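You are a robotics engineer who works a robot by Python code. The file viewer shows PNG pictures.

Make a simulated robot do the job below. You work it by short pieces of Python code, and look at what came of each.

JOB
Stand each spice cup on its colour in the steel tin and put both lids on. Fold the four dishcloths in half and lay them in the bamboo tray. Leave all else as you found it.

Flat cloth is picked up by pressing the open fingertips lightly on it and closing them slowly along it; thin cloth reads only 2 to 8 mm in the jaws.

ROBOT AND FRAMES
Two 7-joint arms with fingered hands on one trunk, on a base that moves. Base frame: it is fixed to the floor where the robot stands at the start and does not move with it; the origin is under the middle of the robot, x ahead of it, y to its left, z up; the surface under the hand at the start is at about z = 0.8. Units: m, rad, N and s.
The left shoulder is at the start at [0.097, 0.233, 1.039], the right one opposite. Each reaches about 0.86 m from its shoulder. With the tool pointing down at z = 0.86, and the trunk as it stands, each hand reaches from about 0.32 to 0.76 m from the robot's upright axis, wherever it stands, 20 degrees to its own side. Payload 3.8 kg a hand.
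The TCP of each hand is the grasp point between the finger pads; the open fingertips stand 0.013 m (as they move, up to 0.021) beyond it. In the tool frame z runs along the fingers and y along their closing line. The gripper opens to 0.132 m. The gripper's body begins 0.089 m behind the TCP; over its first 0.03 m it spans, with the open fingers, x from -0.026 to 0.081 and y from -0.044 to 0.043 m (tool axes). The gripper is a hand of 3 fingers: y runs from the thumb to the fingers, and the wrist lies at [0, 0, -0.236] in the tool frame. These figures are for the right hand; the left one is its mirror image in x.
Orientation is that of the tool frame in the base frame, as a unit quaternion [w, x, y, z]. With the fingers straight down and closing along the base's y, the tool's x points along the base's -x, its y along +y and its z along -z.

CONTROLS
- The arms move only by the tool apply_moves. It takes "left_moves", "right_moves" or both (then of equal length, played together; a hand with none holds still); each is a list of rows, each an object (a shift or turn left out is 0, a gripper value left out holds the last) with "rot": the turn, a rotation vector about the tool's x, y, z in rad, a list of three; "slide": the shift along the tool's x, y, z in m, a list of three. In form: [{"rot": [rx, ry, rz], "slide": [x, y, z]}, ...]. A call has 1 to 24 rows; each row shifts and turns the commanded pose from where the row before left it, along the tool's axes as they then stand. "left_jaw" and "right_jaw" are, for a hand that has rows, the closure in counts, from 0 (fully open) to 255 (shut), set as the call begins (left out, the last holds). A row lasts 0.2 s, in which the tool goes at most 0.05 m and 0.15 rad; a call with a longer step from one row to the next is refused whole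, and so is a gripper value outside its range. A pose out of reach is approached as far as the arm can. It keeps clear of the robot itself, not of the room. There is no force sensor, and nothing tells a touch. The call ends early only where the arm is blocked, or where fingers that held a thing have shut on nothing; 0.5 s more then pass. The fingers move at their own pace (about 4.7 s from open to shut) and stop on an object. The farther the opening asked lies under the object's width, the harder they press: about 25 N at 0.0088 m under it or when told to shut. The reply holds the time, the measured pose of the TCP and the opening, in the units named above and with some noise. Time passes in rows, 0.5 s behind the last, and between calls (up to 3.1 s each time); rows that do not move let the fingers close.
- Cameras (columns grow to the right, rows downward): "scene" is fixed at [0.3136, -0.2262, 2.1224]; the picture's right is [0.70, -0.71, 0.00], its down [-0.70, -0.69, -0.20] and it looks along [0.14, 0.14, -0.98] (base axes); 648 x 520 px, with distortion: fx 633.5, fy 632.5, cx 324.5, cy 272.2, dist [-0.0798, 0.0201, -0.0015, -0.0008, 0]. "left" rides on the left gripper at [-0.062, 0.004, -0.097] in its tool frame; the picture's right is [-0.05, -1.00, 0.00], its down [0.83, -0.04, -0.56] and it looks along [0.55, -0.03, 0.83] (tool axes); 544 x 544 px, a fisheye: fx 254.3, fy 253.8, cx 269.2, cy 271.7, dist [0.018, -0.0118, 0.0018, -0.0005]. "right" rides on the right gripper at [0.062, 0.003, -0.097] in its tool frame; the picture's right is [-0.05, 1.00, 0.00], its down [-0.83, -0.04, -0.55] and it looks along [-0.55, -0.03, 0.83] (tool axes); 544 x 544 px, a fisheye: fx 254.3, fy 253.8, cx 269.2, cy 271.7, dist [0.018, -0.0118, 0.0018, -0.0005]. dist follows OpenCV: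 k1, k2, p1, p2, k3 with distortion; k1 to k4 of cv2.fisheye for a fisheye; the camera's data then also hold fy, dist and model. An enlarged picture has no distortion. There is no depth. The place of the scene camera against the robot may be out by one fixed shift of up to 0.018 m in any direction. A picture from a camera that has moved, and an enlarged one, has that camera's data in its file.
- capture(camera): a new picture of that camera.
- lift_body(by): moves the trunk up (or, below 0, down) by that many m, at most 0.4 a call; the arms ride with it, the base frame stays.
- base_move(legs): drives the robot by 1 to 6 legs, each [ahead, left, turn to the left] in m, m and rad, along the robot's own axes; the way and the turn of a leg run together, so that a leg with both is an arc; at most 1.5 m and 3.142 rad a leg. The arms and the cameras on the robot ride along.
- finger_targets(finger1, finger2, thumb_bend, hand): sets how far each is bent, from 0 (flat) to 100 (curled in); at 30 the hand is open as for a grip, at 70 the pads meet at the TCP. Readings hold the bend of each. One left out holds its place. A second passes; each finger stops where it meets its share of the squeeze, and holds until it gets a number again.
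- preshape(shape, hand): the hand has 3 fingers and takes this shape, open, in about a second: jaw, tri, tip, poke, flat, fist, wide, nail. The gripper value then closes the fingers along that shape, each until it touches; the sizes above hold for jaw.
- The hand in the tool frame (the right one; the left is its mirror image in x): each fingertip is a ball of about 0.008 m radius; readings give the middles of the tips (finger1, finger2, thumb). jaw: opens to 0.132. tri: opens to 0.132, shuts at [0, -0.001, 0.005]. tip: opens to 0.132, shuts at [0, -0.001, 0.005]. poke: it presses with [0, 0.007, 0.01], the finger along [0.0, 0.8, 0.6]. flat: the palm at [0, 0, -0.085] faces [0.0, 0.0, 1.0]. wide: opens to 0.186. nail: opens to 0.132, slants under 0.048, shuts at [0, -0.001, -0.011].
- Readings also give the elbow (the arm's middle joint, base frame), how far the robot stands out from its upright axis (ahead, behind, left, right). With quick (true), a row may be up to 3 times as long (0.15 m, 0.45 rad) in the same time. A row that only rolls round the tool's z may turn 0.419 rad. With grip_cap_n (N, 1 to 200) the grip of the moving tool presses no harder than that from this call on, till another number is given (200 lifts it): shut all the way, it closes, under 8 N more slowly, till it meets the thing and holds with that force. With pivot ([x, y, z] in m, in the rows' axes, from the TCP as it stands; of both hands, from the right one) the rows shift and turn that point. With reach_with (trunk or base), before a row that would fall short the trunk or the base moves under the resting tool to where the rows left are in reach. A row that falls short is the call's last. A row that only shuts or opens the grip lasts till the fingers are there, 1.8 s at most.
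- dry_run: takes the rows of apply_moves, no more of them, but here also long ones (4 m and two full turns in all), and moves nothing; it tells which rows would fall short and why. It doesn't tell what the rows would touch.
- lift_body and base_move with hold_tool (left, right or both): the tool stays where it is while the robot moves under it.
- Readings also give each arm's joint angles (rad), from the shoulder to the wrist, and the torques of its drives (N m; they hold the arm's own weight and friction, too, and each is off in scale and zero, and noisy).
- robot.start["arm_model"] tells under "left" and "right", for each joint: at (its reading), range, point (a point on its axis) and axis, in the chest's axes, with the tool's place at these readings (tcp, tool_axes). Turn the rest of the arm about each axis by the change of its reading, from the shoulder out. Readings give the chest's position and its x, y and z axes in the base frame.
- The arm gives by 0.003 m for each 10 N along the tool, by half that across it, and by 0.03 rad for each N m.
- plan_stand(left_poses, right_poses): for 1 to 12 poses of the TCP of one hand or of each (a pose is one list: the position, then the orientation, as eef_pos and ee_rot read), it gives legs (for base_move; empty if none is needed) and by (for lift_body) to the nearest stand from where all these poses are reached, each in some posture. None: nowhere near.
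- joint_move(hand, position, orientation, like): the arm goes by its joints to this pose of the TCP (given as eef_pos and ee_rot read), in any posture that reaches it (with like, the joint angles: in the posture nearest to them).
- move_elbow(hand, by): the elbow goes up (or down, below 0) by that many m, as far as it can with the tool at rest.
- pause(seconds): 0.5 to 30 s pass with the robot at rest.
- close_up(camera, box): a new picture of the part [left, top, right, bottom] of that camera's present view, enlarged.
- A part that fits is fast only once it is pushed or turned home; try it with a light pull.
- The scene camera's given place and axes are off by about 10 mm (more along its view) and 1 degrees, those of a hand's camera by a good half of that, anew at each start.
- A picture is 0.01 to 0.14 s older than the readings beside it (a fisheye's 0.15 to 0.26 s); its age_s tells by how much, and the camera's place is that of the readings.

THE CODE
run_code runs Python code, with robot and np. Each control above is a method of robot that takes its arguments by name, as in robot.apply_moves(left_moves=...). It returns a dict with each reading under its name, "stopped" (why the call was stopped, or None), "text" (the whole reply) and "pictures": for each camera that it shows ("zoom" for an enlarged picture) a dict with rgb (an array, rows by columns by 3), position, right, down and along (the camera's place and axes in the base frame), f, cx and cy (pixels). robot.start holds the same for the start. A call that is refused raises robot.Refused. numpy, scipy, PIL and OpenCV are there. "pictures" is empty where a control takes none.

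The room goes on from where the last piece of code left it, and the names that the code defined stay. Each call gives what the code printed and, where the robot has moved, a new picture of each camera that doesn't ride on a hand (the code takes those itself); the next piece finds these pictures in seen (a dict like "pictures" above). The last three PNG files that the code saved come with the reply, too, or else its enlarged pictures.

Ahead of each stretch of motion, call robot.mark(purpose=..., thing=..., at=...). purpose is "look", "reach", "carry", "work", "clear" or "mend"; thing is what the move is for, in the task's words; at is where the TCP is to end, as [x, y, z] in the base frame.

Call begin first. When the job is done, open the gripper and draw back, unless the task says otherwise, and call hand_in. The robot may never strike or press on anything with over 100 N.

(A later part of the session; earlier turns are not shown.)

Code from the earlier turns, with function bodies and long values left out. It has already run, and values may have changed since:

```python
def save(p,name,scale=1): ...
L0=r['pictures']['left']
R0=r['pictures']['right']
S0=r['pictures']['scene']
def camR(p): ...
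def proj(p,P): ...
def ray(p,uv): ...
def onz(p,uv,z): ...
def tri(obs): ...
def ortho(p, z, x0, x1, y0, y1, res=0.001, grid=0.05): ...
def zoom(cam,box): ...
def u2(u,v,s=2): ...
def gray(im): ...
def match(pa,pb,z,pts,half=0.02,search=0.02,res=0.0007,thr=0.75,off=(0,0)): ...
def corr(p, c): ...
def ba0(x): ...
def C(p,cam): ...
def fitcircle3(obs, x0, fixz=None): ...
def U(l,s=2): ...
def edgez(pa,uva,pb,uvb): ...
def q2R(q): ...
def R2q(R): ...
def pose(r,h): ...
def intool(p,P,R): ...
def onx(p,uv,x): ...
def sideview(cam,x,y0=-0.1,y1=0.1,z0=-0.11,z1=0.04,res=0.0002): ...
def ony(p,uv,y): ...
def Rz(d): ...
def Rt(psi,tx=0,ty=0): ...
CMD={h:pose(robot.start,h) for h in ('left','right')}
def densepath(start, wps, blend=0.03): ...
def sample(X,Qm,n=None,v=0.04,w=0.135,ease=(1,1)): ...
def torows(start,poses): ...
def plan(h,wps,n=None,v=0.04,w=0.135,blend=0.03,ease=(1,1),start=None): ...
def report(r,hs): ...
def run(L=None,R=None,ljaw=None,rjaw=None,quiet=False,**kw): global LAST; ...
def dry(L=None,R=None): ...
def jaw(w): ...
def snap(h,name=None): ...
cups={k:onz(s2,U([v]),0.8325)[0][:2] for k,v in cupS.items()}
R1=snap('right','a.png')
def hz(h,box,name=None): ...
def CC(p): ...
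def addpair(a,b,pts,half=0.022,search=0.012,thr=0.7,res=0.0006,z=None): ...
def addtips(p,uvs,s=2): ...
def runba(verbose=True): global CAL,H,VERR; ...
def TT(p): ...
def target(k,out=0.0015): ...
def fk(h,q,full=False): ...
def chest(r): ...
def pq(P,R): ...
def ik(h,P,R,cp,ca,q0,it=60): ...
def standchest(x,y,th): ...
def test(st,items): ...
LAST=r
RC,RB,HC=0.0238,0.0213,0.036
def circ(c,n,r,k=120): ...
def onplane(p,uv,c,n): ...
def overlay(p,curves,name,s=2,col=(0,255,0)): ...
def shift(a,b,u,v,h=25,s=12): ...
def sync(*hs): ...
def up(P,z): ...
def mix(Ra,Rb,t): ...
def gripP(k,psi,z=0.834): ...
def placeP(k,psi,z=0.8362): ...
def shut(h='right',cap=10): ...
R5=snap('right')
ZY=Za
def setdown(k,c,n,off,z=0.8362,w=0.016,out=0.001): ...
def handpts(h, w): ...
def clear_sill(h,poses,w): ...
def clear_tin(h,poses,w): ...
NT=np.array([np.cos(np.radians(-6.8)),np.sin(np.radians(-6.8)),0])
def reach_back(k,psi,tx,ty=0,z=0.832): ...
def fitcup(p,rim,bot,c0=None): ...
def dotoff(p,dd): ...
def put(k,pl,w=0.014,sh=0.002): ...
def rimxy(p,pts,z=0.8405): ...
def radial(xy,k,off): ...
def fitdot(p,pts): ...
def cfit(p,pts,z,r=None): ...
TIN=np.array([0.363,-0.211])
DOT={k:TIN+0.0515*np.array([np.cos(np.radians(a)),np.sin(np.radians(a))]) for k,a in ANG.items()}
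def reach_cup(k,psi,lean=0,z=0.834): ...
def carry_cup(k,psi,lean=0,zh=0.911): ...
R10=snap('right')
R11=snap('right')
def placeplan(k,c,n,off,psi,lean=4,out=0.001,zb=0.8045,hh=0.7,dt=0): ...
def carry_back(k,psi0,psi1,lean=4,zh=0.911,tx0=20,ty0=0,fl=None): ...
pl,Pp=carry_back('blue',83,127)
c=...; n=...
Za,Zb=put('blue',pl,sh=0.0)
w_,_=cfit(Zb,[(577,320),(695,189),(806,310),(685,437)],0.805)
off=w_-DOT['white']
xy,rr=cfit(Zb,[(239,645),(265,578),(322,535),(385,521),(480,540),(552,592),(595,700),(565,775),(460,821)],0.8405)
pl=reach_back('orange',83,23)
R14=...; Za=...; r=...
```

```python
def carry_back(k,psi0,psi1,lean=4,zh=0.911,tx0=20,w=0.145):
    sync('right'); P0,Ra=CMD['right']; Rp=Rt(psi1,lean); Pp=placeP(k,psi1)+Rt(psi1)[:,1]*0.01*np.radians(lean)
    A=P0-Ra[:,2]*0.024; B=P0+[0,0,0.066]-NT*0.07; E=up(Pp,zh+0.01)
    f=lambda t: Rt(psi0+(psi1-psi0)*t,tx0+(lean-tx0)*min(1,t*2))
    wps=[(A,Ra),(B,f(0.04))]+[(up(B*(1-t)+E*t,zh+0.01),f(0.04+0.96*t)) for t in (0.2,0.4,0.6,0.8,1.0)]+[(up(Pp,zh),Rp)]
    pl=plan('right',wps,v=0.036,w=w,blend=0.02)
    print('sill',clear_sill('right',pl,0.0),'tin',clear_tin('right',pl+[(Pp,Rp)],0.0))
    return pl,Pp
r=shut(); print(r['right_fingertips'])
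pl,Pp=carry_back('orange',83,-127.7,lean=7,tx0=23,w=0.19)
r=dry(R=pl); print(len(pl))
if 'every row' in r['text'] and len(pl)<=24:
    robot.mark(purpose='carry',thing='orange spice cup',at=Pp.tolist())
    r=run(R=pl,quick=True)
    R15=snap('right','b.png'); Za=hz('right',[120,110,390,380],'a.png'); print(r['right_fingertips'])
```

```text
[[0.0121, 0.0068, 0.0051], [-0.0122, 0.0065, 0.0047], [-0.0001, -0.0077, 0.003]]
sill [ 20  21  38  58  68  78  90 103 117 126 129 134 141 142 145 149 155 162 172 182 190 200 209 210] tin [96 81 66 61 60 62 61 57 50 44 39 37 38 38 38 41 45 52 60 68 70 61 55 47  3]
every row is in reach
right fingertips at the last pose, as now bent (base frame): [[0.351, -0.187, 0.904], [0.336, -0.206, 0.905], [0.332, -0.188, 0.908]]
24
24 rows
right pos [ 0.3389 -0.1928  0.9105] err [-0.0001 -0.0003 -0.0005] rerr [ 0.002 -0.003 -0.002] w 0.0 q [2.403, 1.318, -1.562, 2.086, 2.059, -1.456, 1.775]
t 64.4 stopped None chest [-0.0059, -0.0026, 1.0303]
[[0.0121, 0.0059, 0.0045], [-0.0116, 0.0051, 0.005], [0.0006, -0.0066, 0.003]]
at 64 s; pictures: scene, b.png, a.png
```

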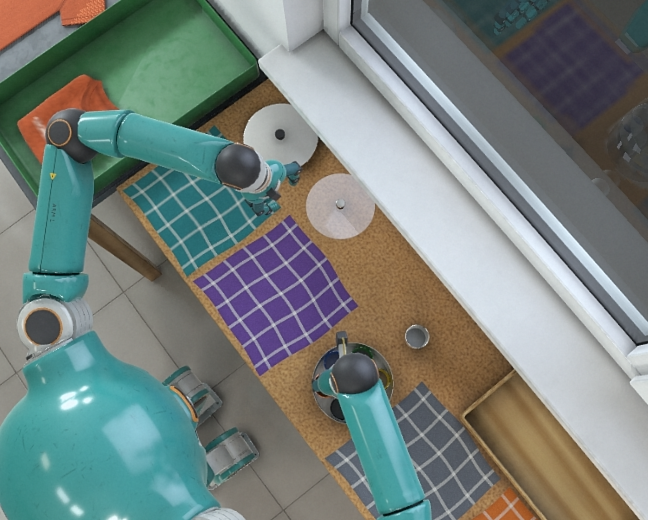

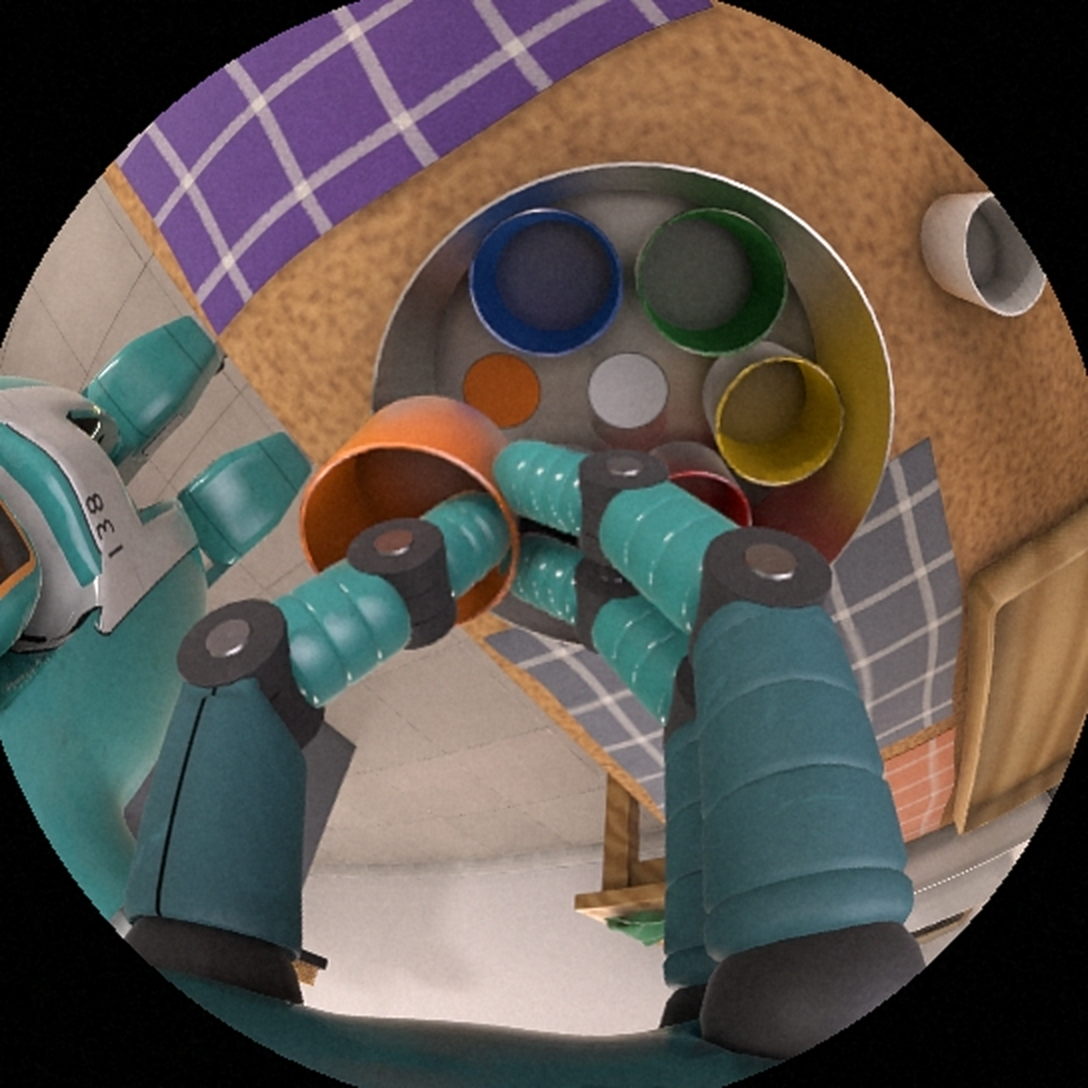

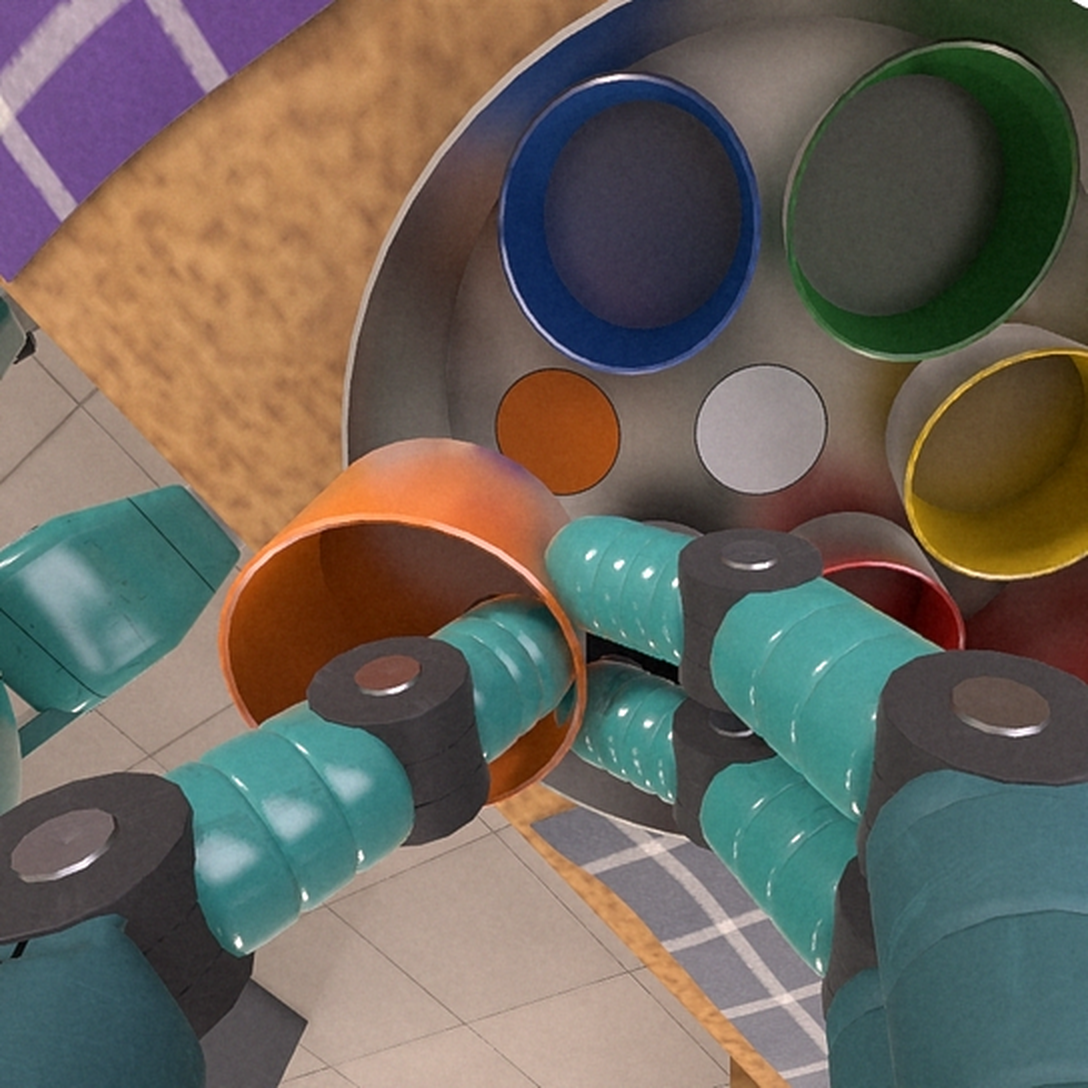

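```python
c,n=fitcup(Za,U([(218,640),(243,571),(302,528),(375,513),(460,528),(538,578),(587,685),(560,758),(492,805),(250,725)]),U([(430,438),(372,451),(492,452),(538,484)]))
off=dotoff(Za,{'orange':(558,431),'white':(761,429)})
for k,pts_ in {'blue':[(498,230),(540,115),(635,71),(725,115),(762,220),(720,335),(630,376),(540,335)],'green':[(783,225),(840,95),(955,39),(1050,75),(1078,170),(1020,305),(910,362),(820,325)]}.items():
    xy,rr=cfit(Za,pts_,0.8405); print(k,radial(xy,k,off),rr)
pl=placeplan('orange',c,n,off,-127.7,lean=7,out=0.0005,zb=0.804,hh=0.8)
Za,Zb=put('orange',pl,sh=0.0)
```

```text
rim [ 0.3246 -0.1804  0.919 ] in tool [ 0.0011 -0.0197 -0.0061] tilt in tool [0.4 1.5] res 0.00047
{'orange': array([ 0.0004, -0.0022]), 'white': array([-0.0005, -0.002 ])}
blue [1.5 0.9] 0.023725349015908538
green [0.8 2.7] 0.02357777797652462
cup lean 8.4 Pp [ 0.3369 -0.1942  0.8343] shift [-0.002  -0.0014 -0.0762]
tin [41 32 22 12  5  1] [0]
6 rows
right pos [ 0.3372 -0.195   0.8345] err [ 0.0003 -0.0008  0.0002] rerr [ 0.004 -0.002 -0.   ] w 0.0 q [2.253, 1.297, -1.614, 2.149, 1.89, -1.318, 1.808]
t 66.0 stopped None chest [-0.006, -0.0025, 1.0303]
2 rows
right pos [ 0.3371 -0.1948  0.8341] err [ 0.0002 -0.0006 -0.0002] rerr [ 0.004 -0.002 -0.   ] w 0.0132 q [2.251, 1.295, -1.614, 2.149, 1.89, -1.318, 1.808]
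t 67.4 stopped None chest [-0.0059, -0.0026, 1.0303]
at 67 s; pictures: scene, a.png, b.png
```

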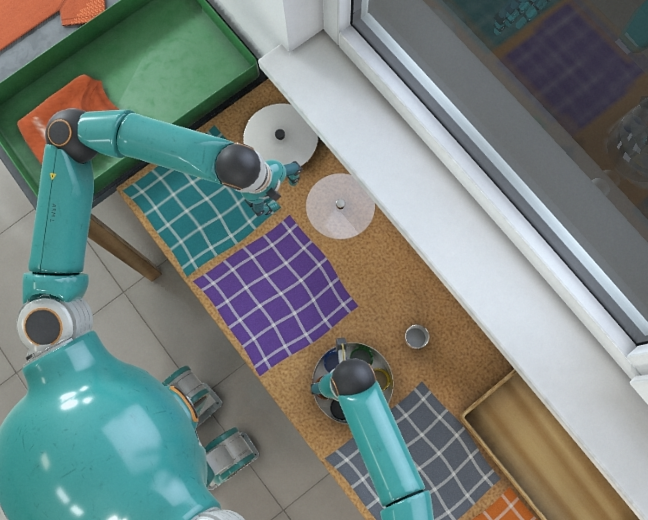

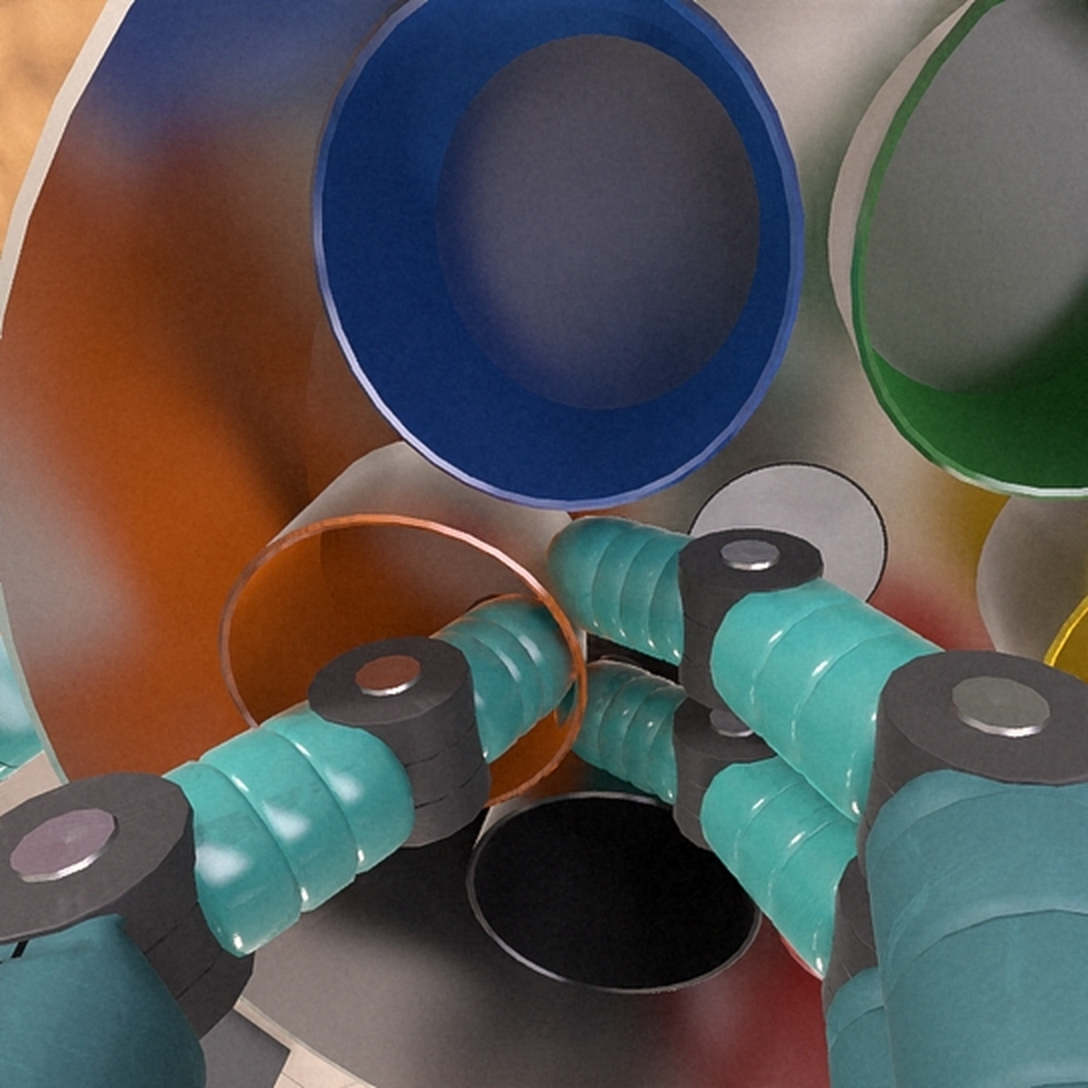

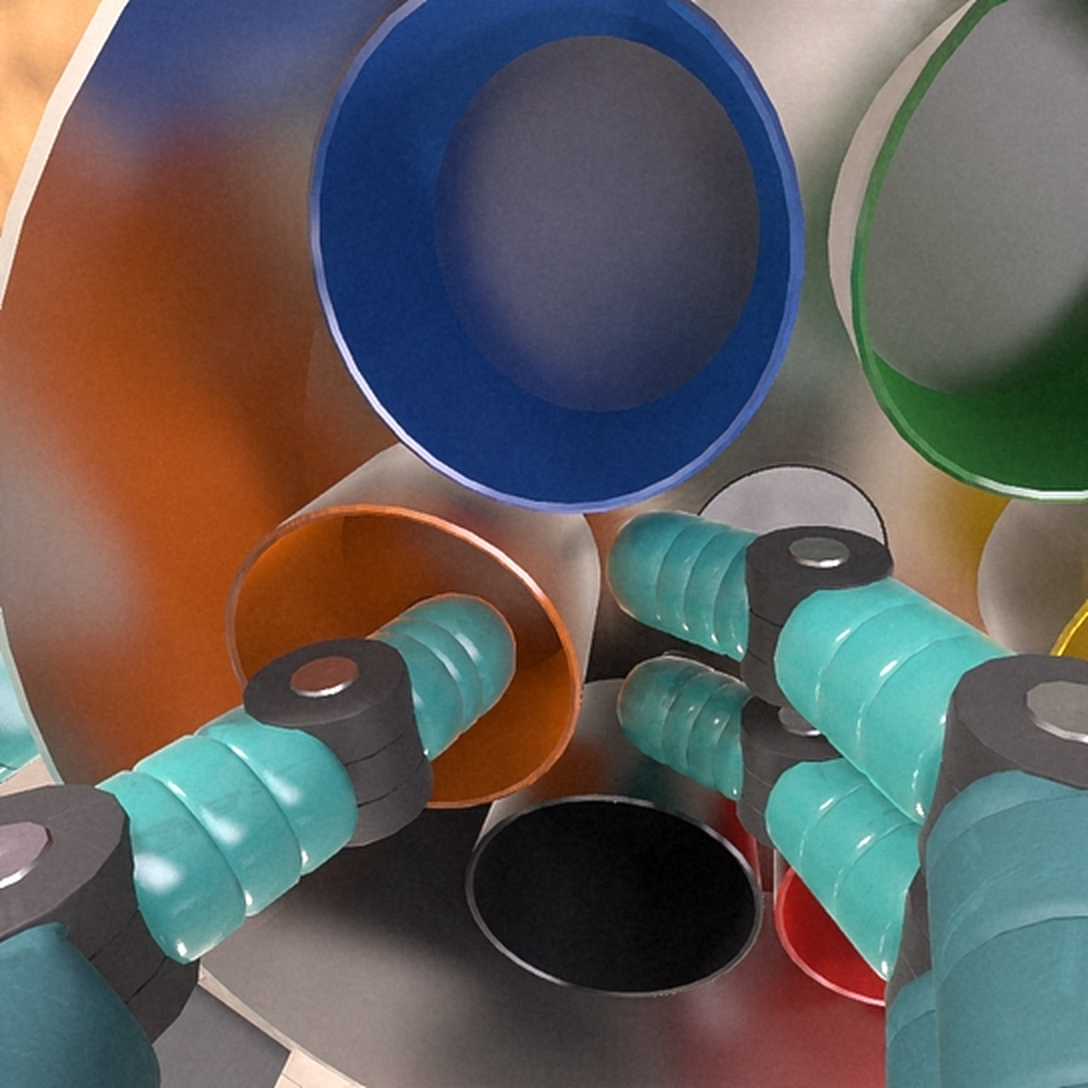

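```python
w_,_=cfit(Zb,[(700,515),(735,478),(790,465),(850,483),(886,540)],0.805,0.0163); off=w_-DOT['white']
xy,rr=cfit(Zb,[(225,620),(250,552),(305,514),(365,504),(455,523),(535,578),(583,690),(555,765),(460,808)],0.8405); print('orange',radial(xy,'orange',off),rr,off)
sync('right'); P0,Ra=CMD['right']; Rg=Rt(-66); Pg=gripP('white',-66,0.8378)
pl=plan('right',[(up(P0,0.885),Ra),(up(P0*0.75+Pg*0.25,0.915),mix(Ra,Rg,0.3)),(up(Pg,0.885)-NT*0.02,Rg),(up(Pg,0.858),Rg)],v=0.04,blend=0.02,ease=(1,0))
pl+=plan('right',[(Pg,Rg)],start=pl[-1],n=3)
print('sill',clear_sill('right',pl,0.014),'tin',clear_tin('right',pl,0.014))
if clear_sill('right',pl,0.014).min()>9:
    robot.mark(purpose='reach',thing='white spice cup',at=Pg.tolist())
    r=run(R=pl); R16=snap('right'); Za=hz('right',[120,110,390,380],'a.png')
    z=zoom('scene',[295,325,410,440]); z['hand']='scene'; save(z,'b.png',2); ZT=z
```

```text
orange [ 0.5 -0.4] 0.024483847388386392 [-0.00049182 -0.00304929]
sill [208 207 186 165 143 121  98  75  54  35  19  21  22  22] tin [ 9 28 51 45 34 23 21 19 33 50 57 55 51 50]
14 rows
right pos [ 0.5437 -0.2292  0.8375] err [ 0.0004  0.0011 -0.0003] rerr [-0.009  0.001  0.001] w 0.0132 q [2.171, 0.946, -1.546, 1.286, 1.794, -1.484, 0.255]
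t 70.7 stopped None chest [-0.006, -0.0026, 1.0303]
at 71 s; pictures: scene, a.png, b.png
```

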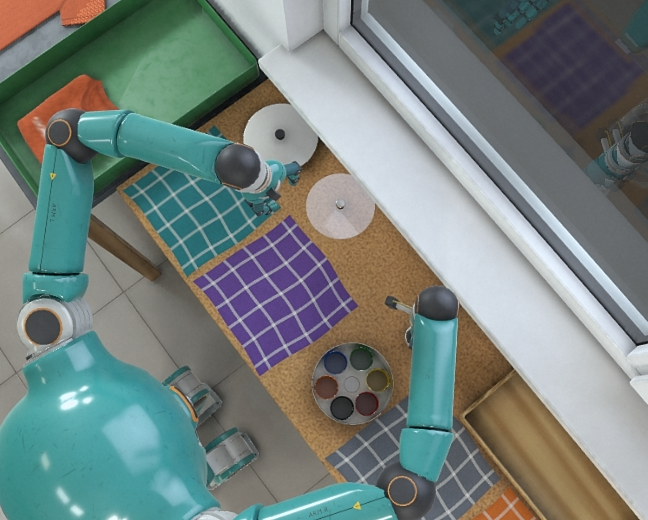

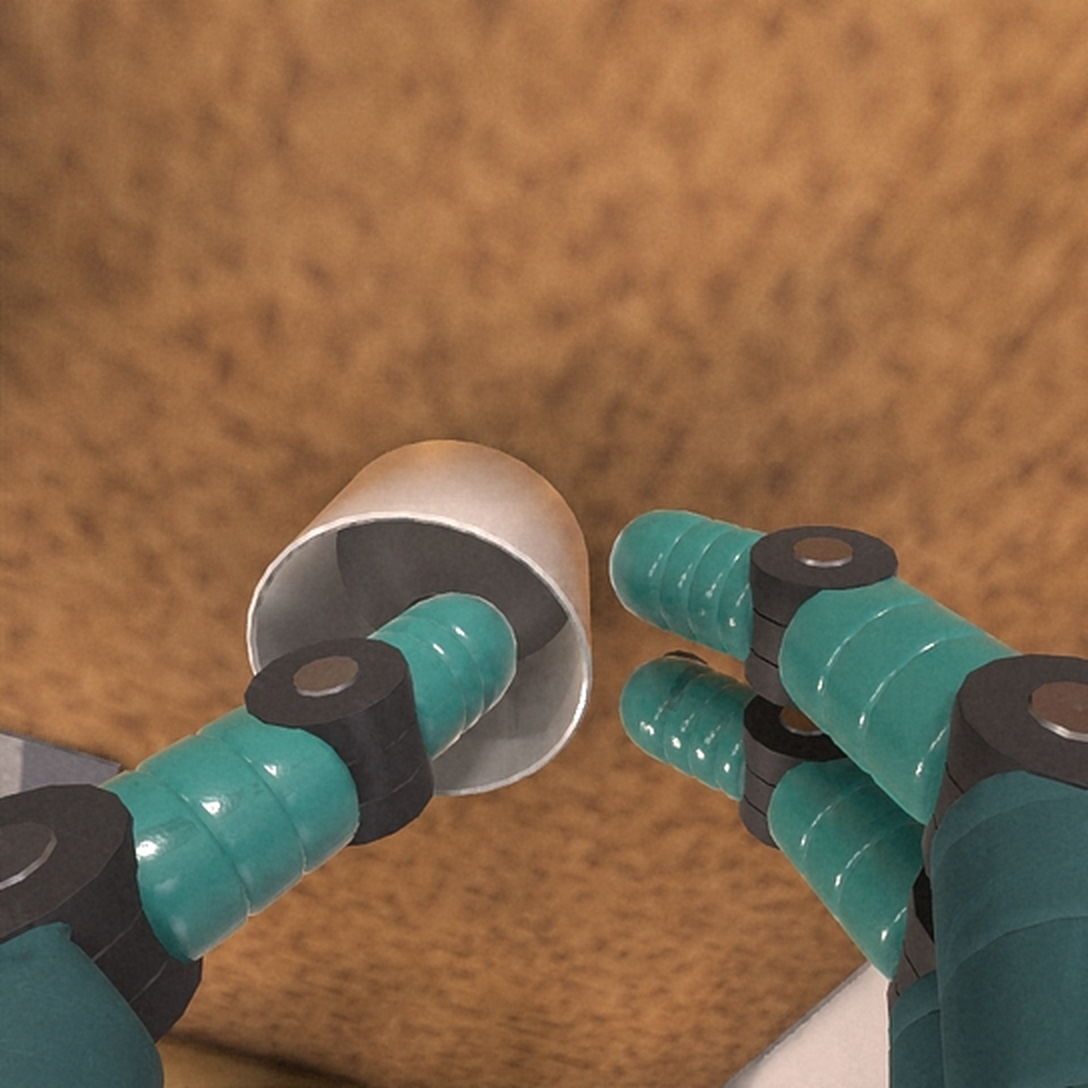

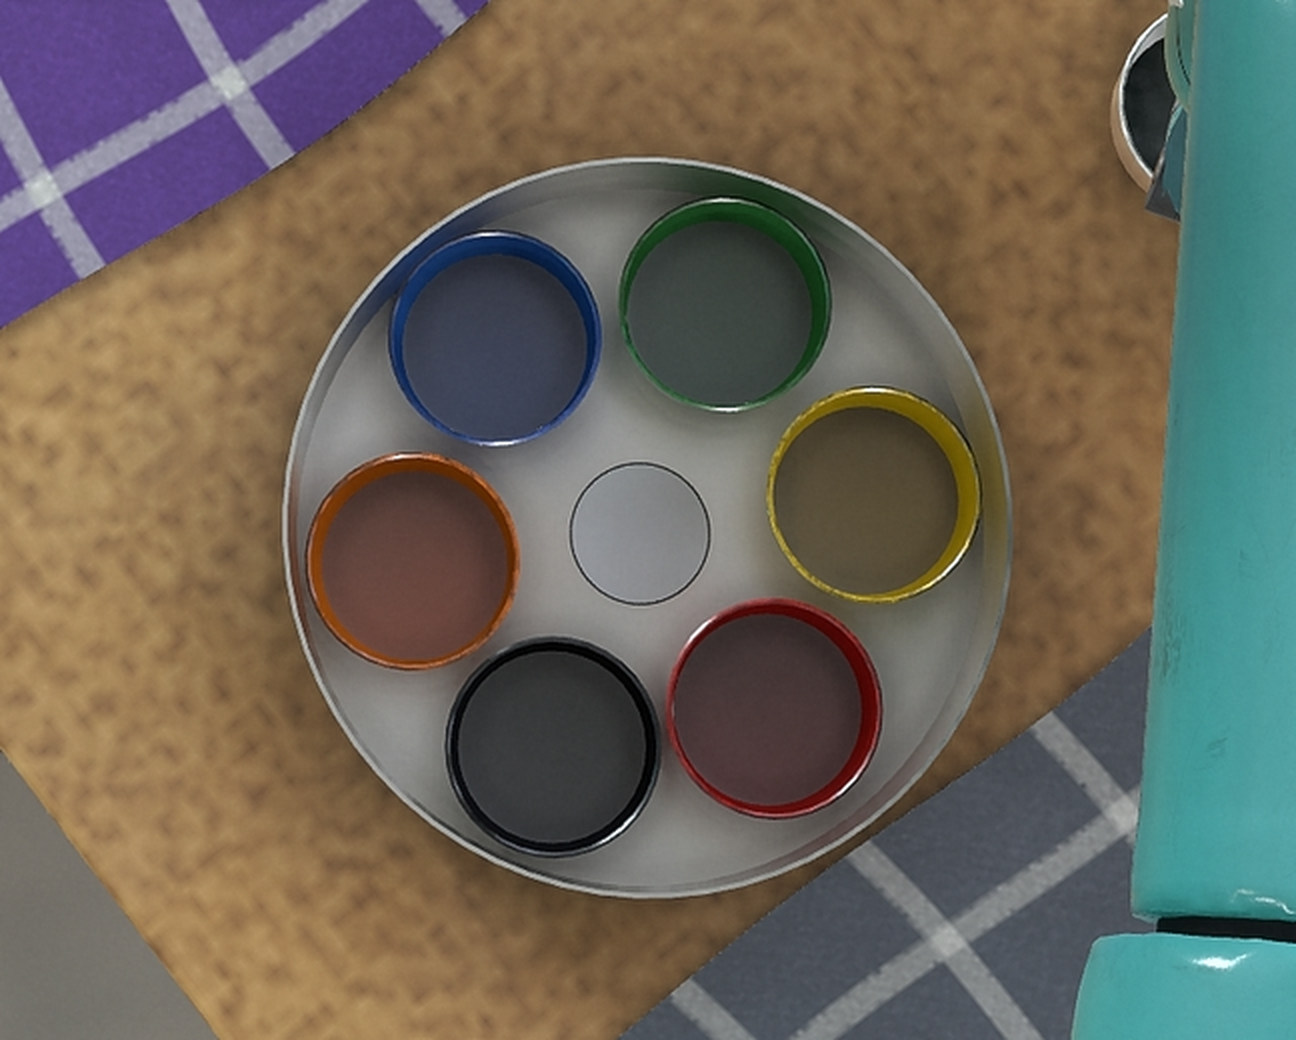

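```python
r=shut(); print(r['right_fingertips'])
sync('right'); P0,Ra=CMD['right']; Rp=Rt(-66); Pp=np.r_[TIN+[0,-0.001],0.851]+Rp[:,1]*0.020
pl=plan('right',[(up(P0,0.87),Ra),(up(P0,0.925)-NT*0.04,Ra),(up(Pp,0.925),Rp),(up(Pp,0.895),Rp)],v=0.036,blend=0.03)
print('sill',clear_sill('right',pl,0.0)); print(np.round([p[0] for p in pl],3))
robot.mark(purpose='carry',thing='white spice cup',at=Pp.tolist())
r=run(R=pl); R17=snap('right','b.png'); Za=hz('right',[120,110,390,380],'a.png')
```

```text
[[0.0121, 0.0059, 0.005], [-0.0126, 0.0056, 0.0045], [0.0011, -0.0073, 0.0046]]
sill [ 21  20  33  60  93 126 159 171 171]
[[ 0.544 -0.229  0.852]
 [ 0.537 -0.228  0.879]
 [ 0.518 -0.226  0.906]
 [ 0.491 -0.222  0.923]
 [ 0.458 -0.217  0.925]
 [ 0.426 -0.211  0.925]
 [ 0.393 -0.206  0.925]
 [ 0.381 -0.204  0.907]
 [ 0.381 -0.204  0.895]]
9 rows
right pos [ 0.38   -0.2046  0.8947] err [-0.0013 -0.0007 -0.0003] rerr [0.001 0.004 0.001] w 0.0 q [2.306, 1.262, -1.491, 2.021, 1.89, -1.504, 0.702]
t 74.0 stopped None chest [-0.006, -0.0025, 1.0301]
at 74 s; pictures: scene, b.png, a.png
```

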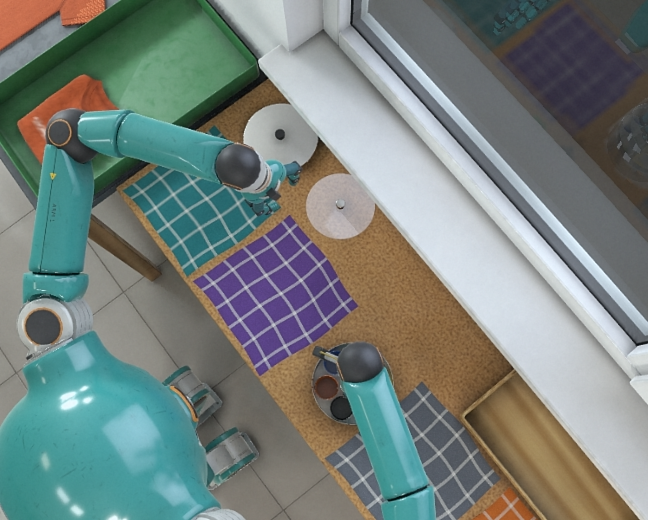

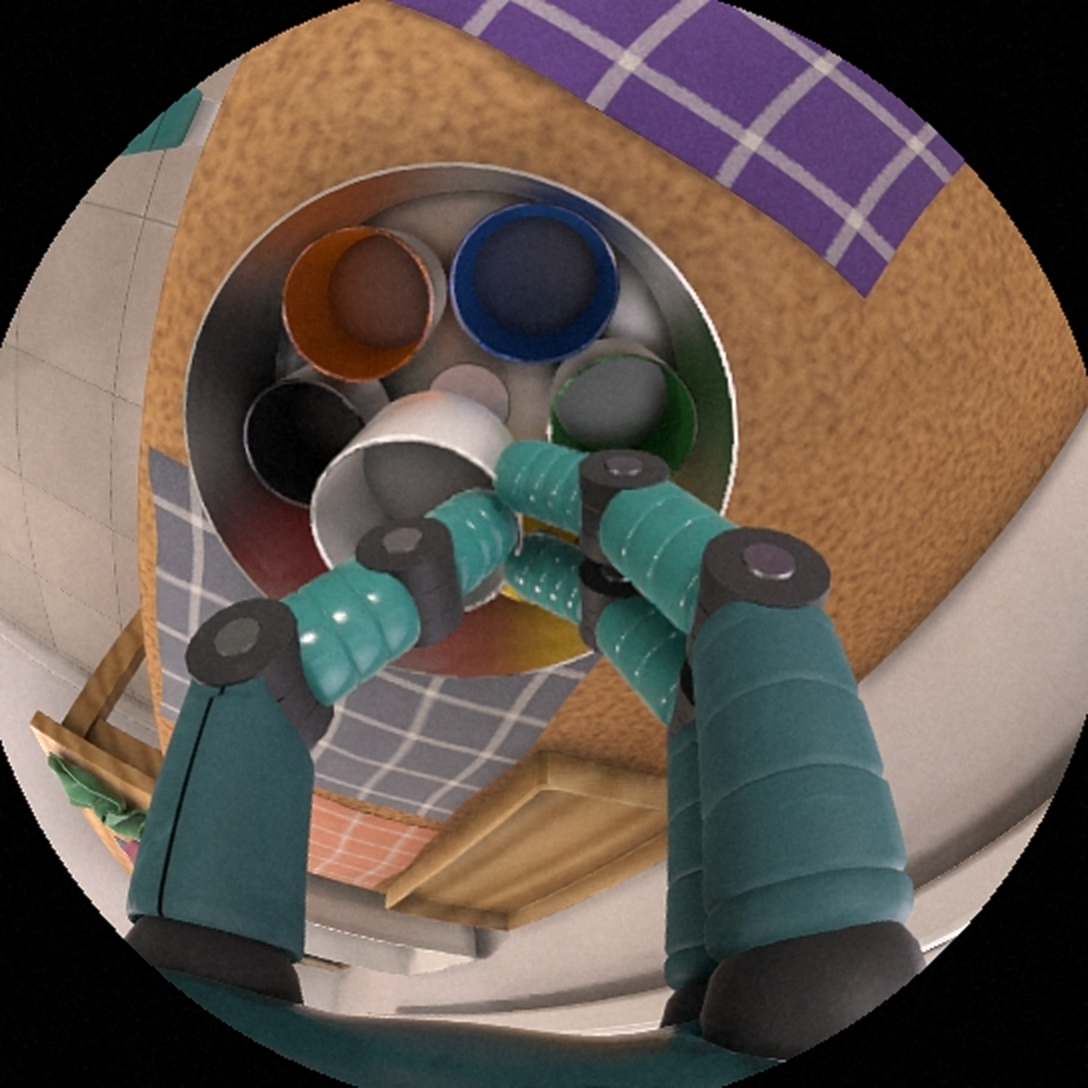

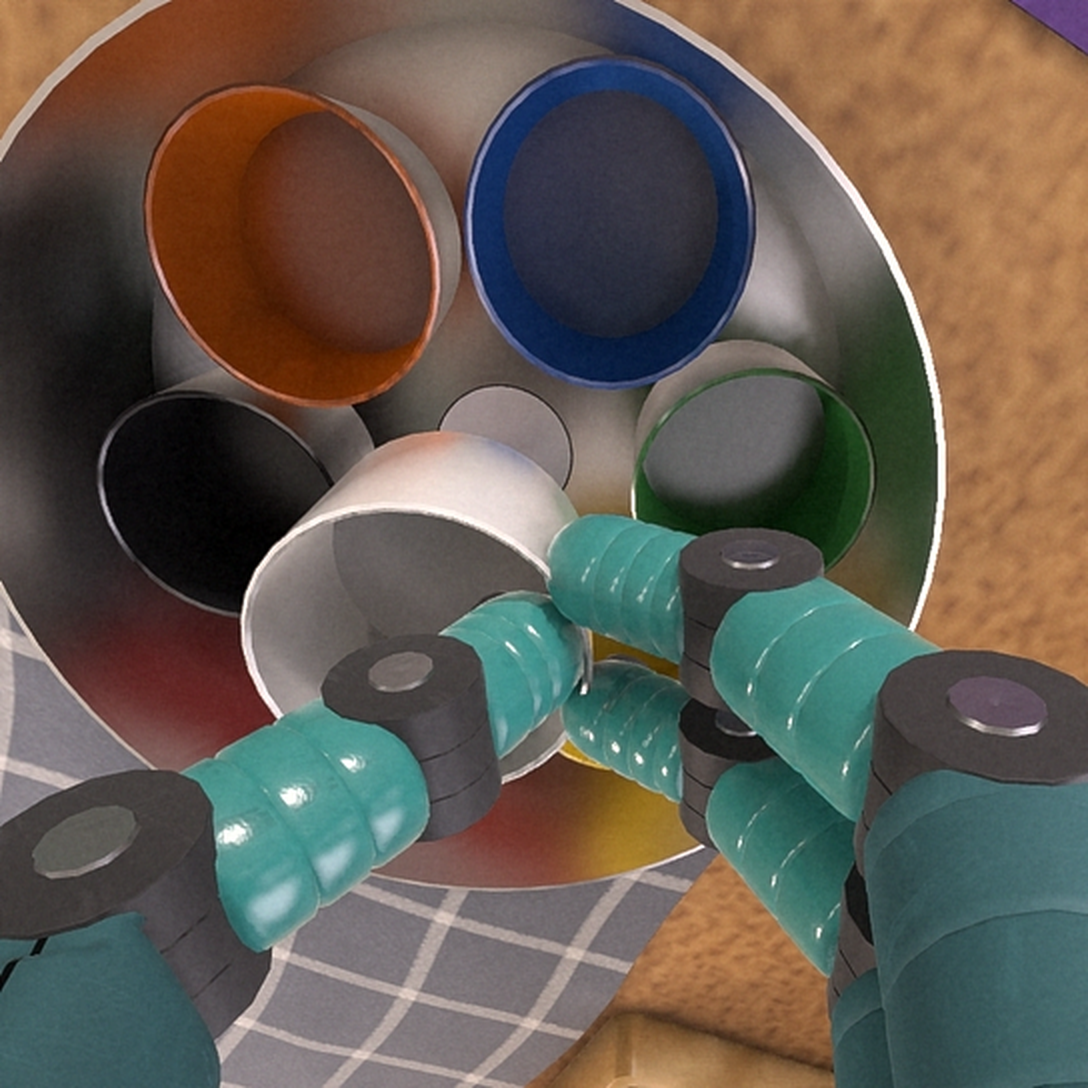

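```python
c,n=fitcup(Za,U([(240,625),(268,555),(322,517),(390,506),(470,519),(540,560),(592,665),(560,748),(505,782),(272,715)]),U([(440,432),(382,446),(500,447),(550,480)]))
sT=CC(ZT)
ringS={'blue':[(389,338),(495,230),(602,338),(495,446)],'green':[(618,304),(725,196),(832,304),(725,412)],'yellow':[(766,494),(874,386),(982,494),(874,603)],'red':[(666,709),(774,599),(883,709),(774,819)],'black':[(445,747),(553,637),(662,747),(553,857)],'orange':[(305,561),(413,452),(521,561),(413,670)]}
RING={k:cfit(ZT,v,0.839)[0] for k,v in ringS.items()}; wd=cfit(ZT,[(570,534),(640,463),(711,534),(640,605)],0.804)[0]
hand={'blue':[(465,215),(510,100),(610,55),(715,100),(757,215),(715,340),(615,389),(510,340)],'orange':[(144,205),(175,115),(250,84),(360,120),(441,275),(410,375),(335,407),(200,350)],'green':[(631,505),(670,410),(765,368),(845,398),(877,480),(835,568)]}
for zz in (0.839,0.8405,0.842):
    o=[cfit(Za,v,zz)[0]-RING[k] for k,v in hand.items()]; print(zz,np.round(o,4),np.round([cfit(Za,v,zz)[1] for v in hand.values()],4))
off=np.mean([cfit(Za,v,0.8405)[0]-RING[k] for k,v in hand.items()],0)
print('white dot',cfit(Za,[(440,428),(465,395),(503,384),(550,403),(572,455),(566,485)],0.805,0.0163)[0],wd+off)
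RING={k:v+off for k,v in RING.items()}; wd=wd+off
print({k:round(np.linalg.norm(v-wd)*1000,1) for k,v in RING.items()})
sync('right'); P0,Ra=CMD['right']; tips=np.array(LAST['right_fingertips'])
for dy in (0,0.001,0.002):
    ctr=wd+np.array([0,0.0008])-Ra[:2,1]*dy; d=ctr-(c-n*0.012)[:2]
    T=P0+tips@Ra.T; T[:,:2]+=d
    need=[]
    for t in T[:2]:
        g=min(np.linalg.norm(t[:2]-v) for v in RING.values())-RC; need.append(0.8405+np.sqrt(max(0.008**2-max(g,0)**2,0))-t[2])
    dz=max(need); print(dy,np.round(d,4),'TCP z',round(P0[2]+dz,4),'drop',round(c[2]+dz-0.8405,4),{k:round(np.linalg.norm(v-ctr)*1000-47.6,1) for k,v in RING.items()})
```

```text
rim [ 0.3619 -0.2129  0.8955] in tool [-0.0002 -0.0199 -0.0007] tilt in tool [-0.3  1.3] res 0.00041
0.839 [[-0.0017  0.0023]
 [-0.0019  0.0015]
 [-0.0015  0.0018]] [0.0238 0.0241 0.024 ]
0.8405 [[-0.0018  0.0024]
 [-0.0015  0.0018]
 [-0.0019  0.0023]] [0.0236 0.0238 0.0237]
0.842 [[-0.0018  0.0025]
 [-0.001   0.0022]
 [-0.0024  0.0028]] [0.0234 0.0236 0.0235]
white dot [ 0.36302548 -0.21362673] [ 0.36302718 -0.21260678]
{'blue': np.float64(53.2), 'green': np.float64(52.7), 'yellow': np.float64(51.5), 'red': np.float64(48.3), 'black': np.float64(51.5), 'orange': np.float64(51.7)}
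0 [0.0015 0.0012] TCP z 0.8514 drop 0.0117 {'blue': np.float64(4.8), 'green': np.float64(4.8), 'yellow': np.float64(4.4), 'red': np.float64(1.5), 'black': np.float64(4.2), 'orange': np.float64(3.6)}
0.001 [0.0005 0.0007] TCP z 0.8504 drop 0.0107 {'blue': np.float64(5.3), 'green': np.float64(5.8), 'yellow': np.float64(4.9), 'red': np.float64(1.0), 'black': np.float64(3.2), 'orange': np.float64(3.1)}
0.002 [-0.0004  0.0003] TCP z 0.8489 drop 0.0092 {'blue': np.float64(5.9), 'green': np.float64(6.8), 'yellow': np.float64(5.4), 'red': np.float64(0.4), 'black': np.float64(2.2), 'orange': np.float64(2.6)}
at 74 s; pictures: none, as the robot has not moved
```

```python
Pp=np.r_[P0[:2]+[0.0006,0.0012],0.8505]
robot.mark(purpose='carry',thing='white spice cup',at=Pp.tolist())
r=run(R=plan('right',[(up(Pp,0.885),Ra),(Pp,Ra)],v=0.012))
Za=hz('right',[120,110,390,380],'a.png')
robot.mark(purpose='clear',thing='white spice cup',at=Pp.tolist())
r=robot.finger_targets(thumb_bend=63,hand='right'); LAST=r; print(r['right_fingertips'],r['right_bend'],r['stopped'])
Zb=hz('right',[120,110,390,380],'b.png')
```

```text
6 rows
right pos [ 0.3811 -0.2026  0.8507] err [0.0005 0.0008 0.0002] rerr [ 0.006 -0.006 -0.   ] w 0.0 q [2.22, 1.246, -1.517, 2.053, 1.798, -1.424, 0.726]
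t 75.7 stopped None chest [-0.0059, -0.0025, 1.0301]
[[0.0121, 0.0059, 0.005], [-0.0122, 0.007, 0.0048], [0.0, -0.0203, 0.0044]] [71.0, 70.0, 63.0] None
at 77 s; pictures: scene, a.png, b.png
```

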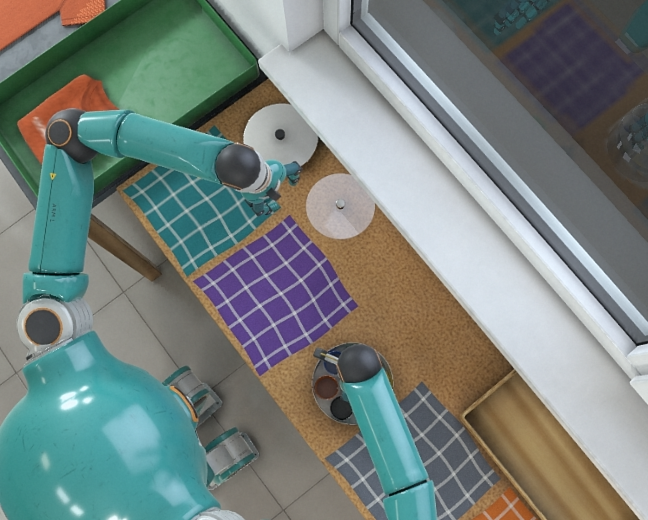

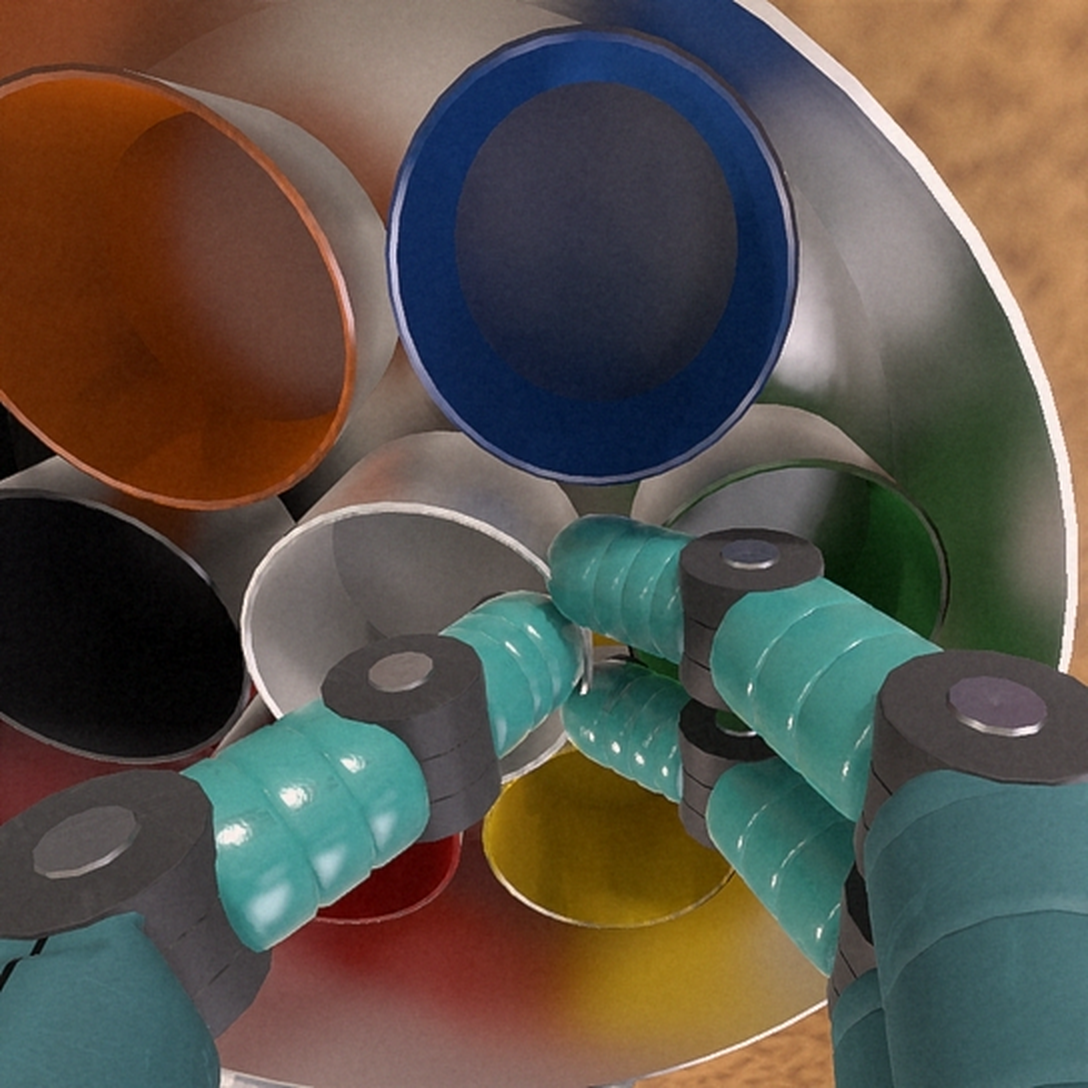

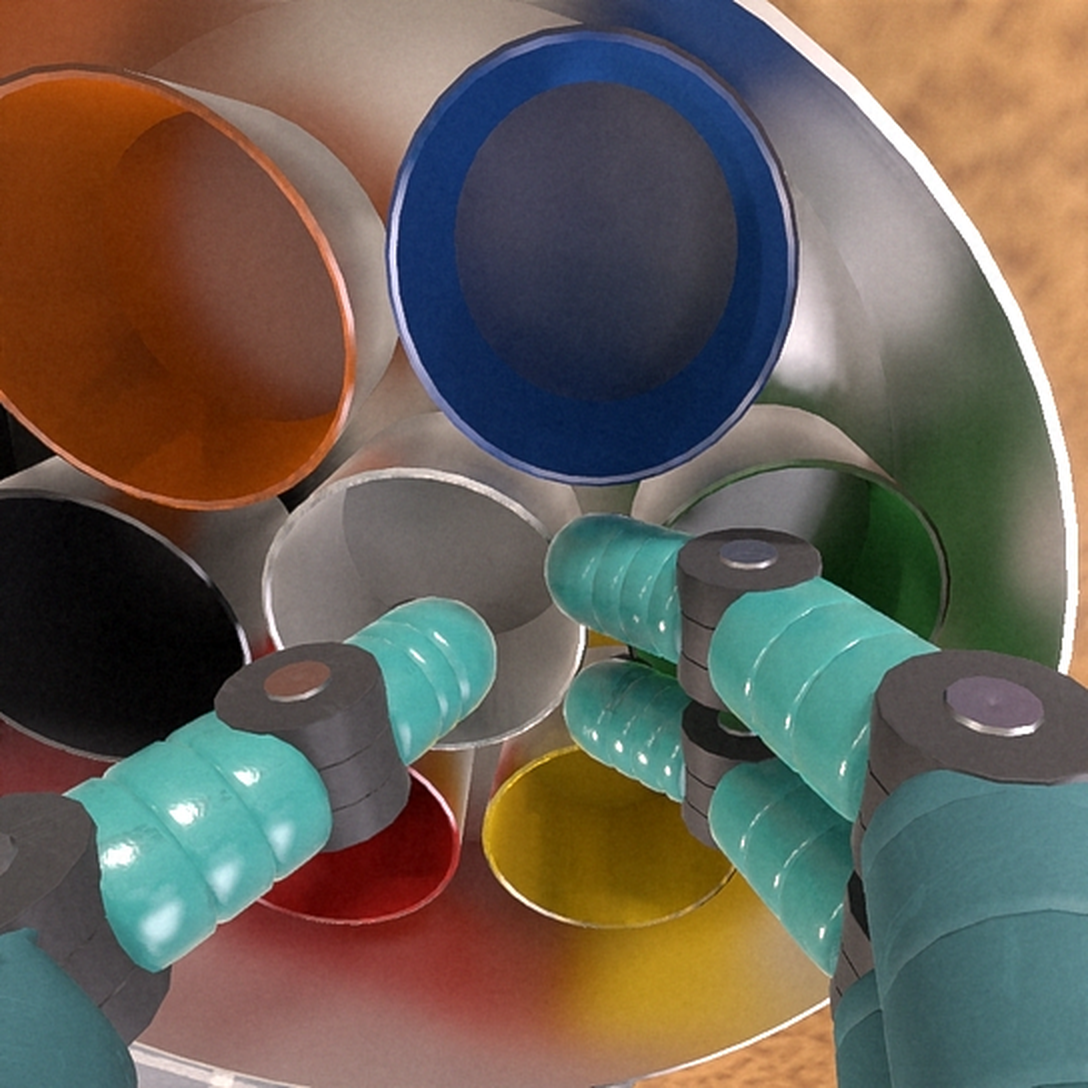

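```python
L3=snap('left')
ZLg=hz('left',[235,165,375,305],'a.png'); ZLs=hz('left',[235,0,410,150],'b.png')
pts=[(x,y) for x in np.arange(0.24,0.72,0.02) for y in np.arange(-0.6,0.4,0.02)]
addpair(L3,L0,pts,half=0.024); addpair(L3,S0,pts,half=0.026); addpair(L3,R10,pts,half=0.018); addpair(R10,R1,pts,half=0.016,res=0.0005); addpair(R17,R0,pts); addpair(R15,R0,pts); addpair(R11,R0,pts); addpair(R14,R0,pts,half=0.018);addpair(R5,R0,pts,half=0.018)
runba()
```

```text
pair 203 [ 0.0015 -0.003 ]
pair 150 [-0.0033 -0.0017]
pair 42 [-0.0014 -0.0071]
pair 32 [-0.001  -0.0004]
pair 124 [0.0017 0.0011]
pair 133 [0.0023 0.0002]
pair 107 [-0.0002 -0.0036]
pair 26 [-0.0009 -0.0031]
pair 40 [-0.0014 -0.0021]
right [-0.0106  0.0005  0.0038  0.0072 -0.0009  0.0069] +- [0.0014 0.0019 0.0022 0.0003 0.0003 0.0005]
left [ 0.0013  0.0248  0.0026  0.0031  0.0009 -0.0093] +- [0.0025 0.0027 0.0026 0.0006 0.0005 0.0006]
scene [ 0.0091 -0.0147  0.0001 -0.0094  0.003   0.0152] +- [0.0038 0.004  0.0024 0.0054 0.005  0.0033]
H 0.8029544422960755 0.0008566066224807651 rms 0.3952099793667068
right [ 0.3967 -0.1812  1.0255] [-0.0046 -0.0015 -0.0028  0.0017  0.0011 -0.0021]
left [0.4904 0.1285 0.929 ] [-0.0019 -0.0026  0.0006 -0.0029  0.0006  0.0032]
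right [ 0.5399 -0.12    0.8944] [-0.0038 -0.0057 -0.0011  0.     -0.0009 -0.0017]
right [ 0.329  -0.2147  0.9109] [-0.0018 -0.0053 -0.001   0.0027 -0.0002 -0.0021]
left [0.4467 0.0733 0.9287] [-0.0011 -0.0013  0.001  -0.0019  0.0011  0.0029]
right [ 0.5396 -0.1147  0.8337] [-0.0018 -0.0055  0.0002  0.0001 -0.0005 -0.0013]
left [0.5297 0.1403 0.9352] [-0.0035  0.0007  0.0005 -0.0017 -0.0008  0.0038]
right [ 0.5178 -0.0394  0.834 ] [-0.0088 -0.0017  0.0014 -0.     -0.     -0.0009]
right [ 0.38   -0.2046  0.8947] [ 0.001  -0.0076 -0.0019  0.0017 -0.0006  0.0002]
right [ 0.3389 -0.1928  0.9105] [-0.002  -0.0061 -0.0028  0.0019 -0.0003 -0.0004]
right [ 0.3907 -0.1825  0.9102] [-0.0121 -0.0048 -0.0029  0.001   0.0003 -0.0008]
right [ 0.5727 -0.352   0.8314] [ 0.0055  0.0079  0.0019 -0.0009  0.0003 -0.0016]
right [ 0.512  -0.3481  0.8338] [-0.0092  0.0022  0.0007 -0.0016 -0.0004  0.001 ]
at 77 s; pictures: a.png, b.png
```

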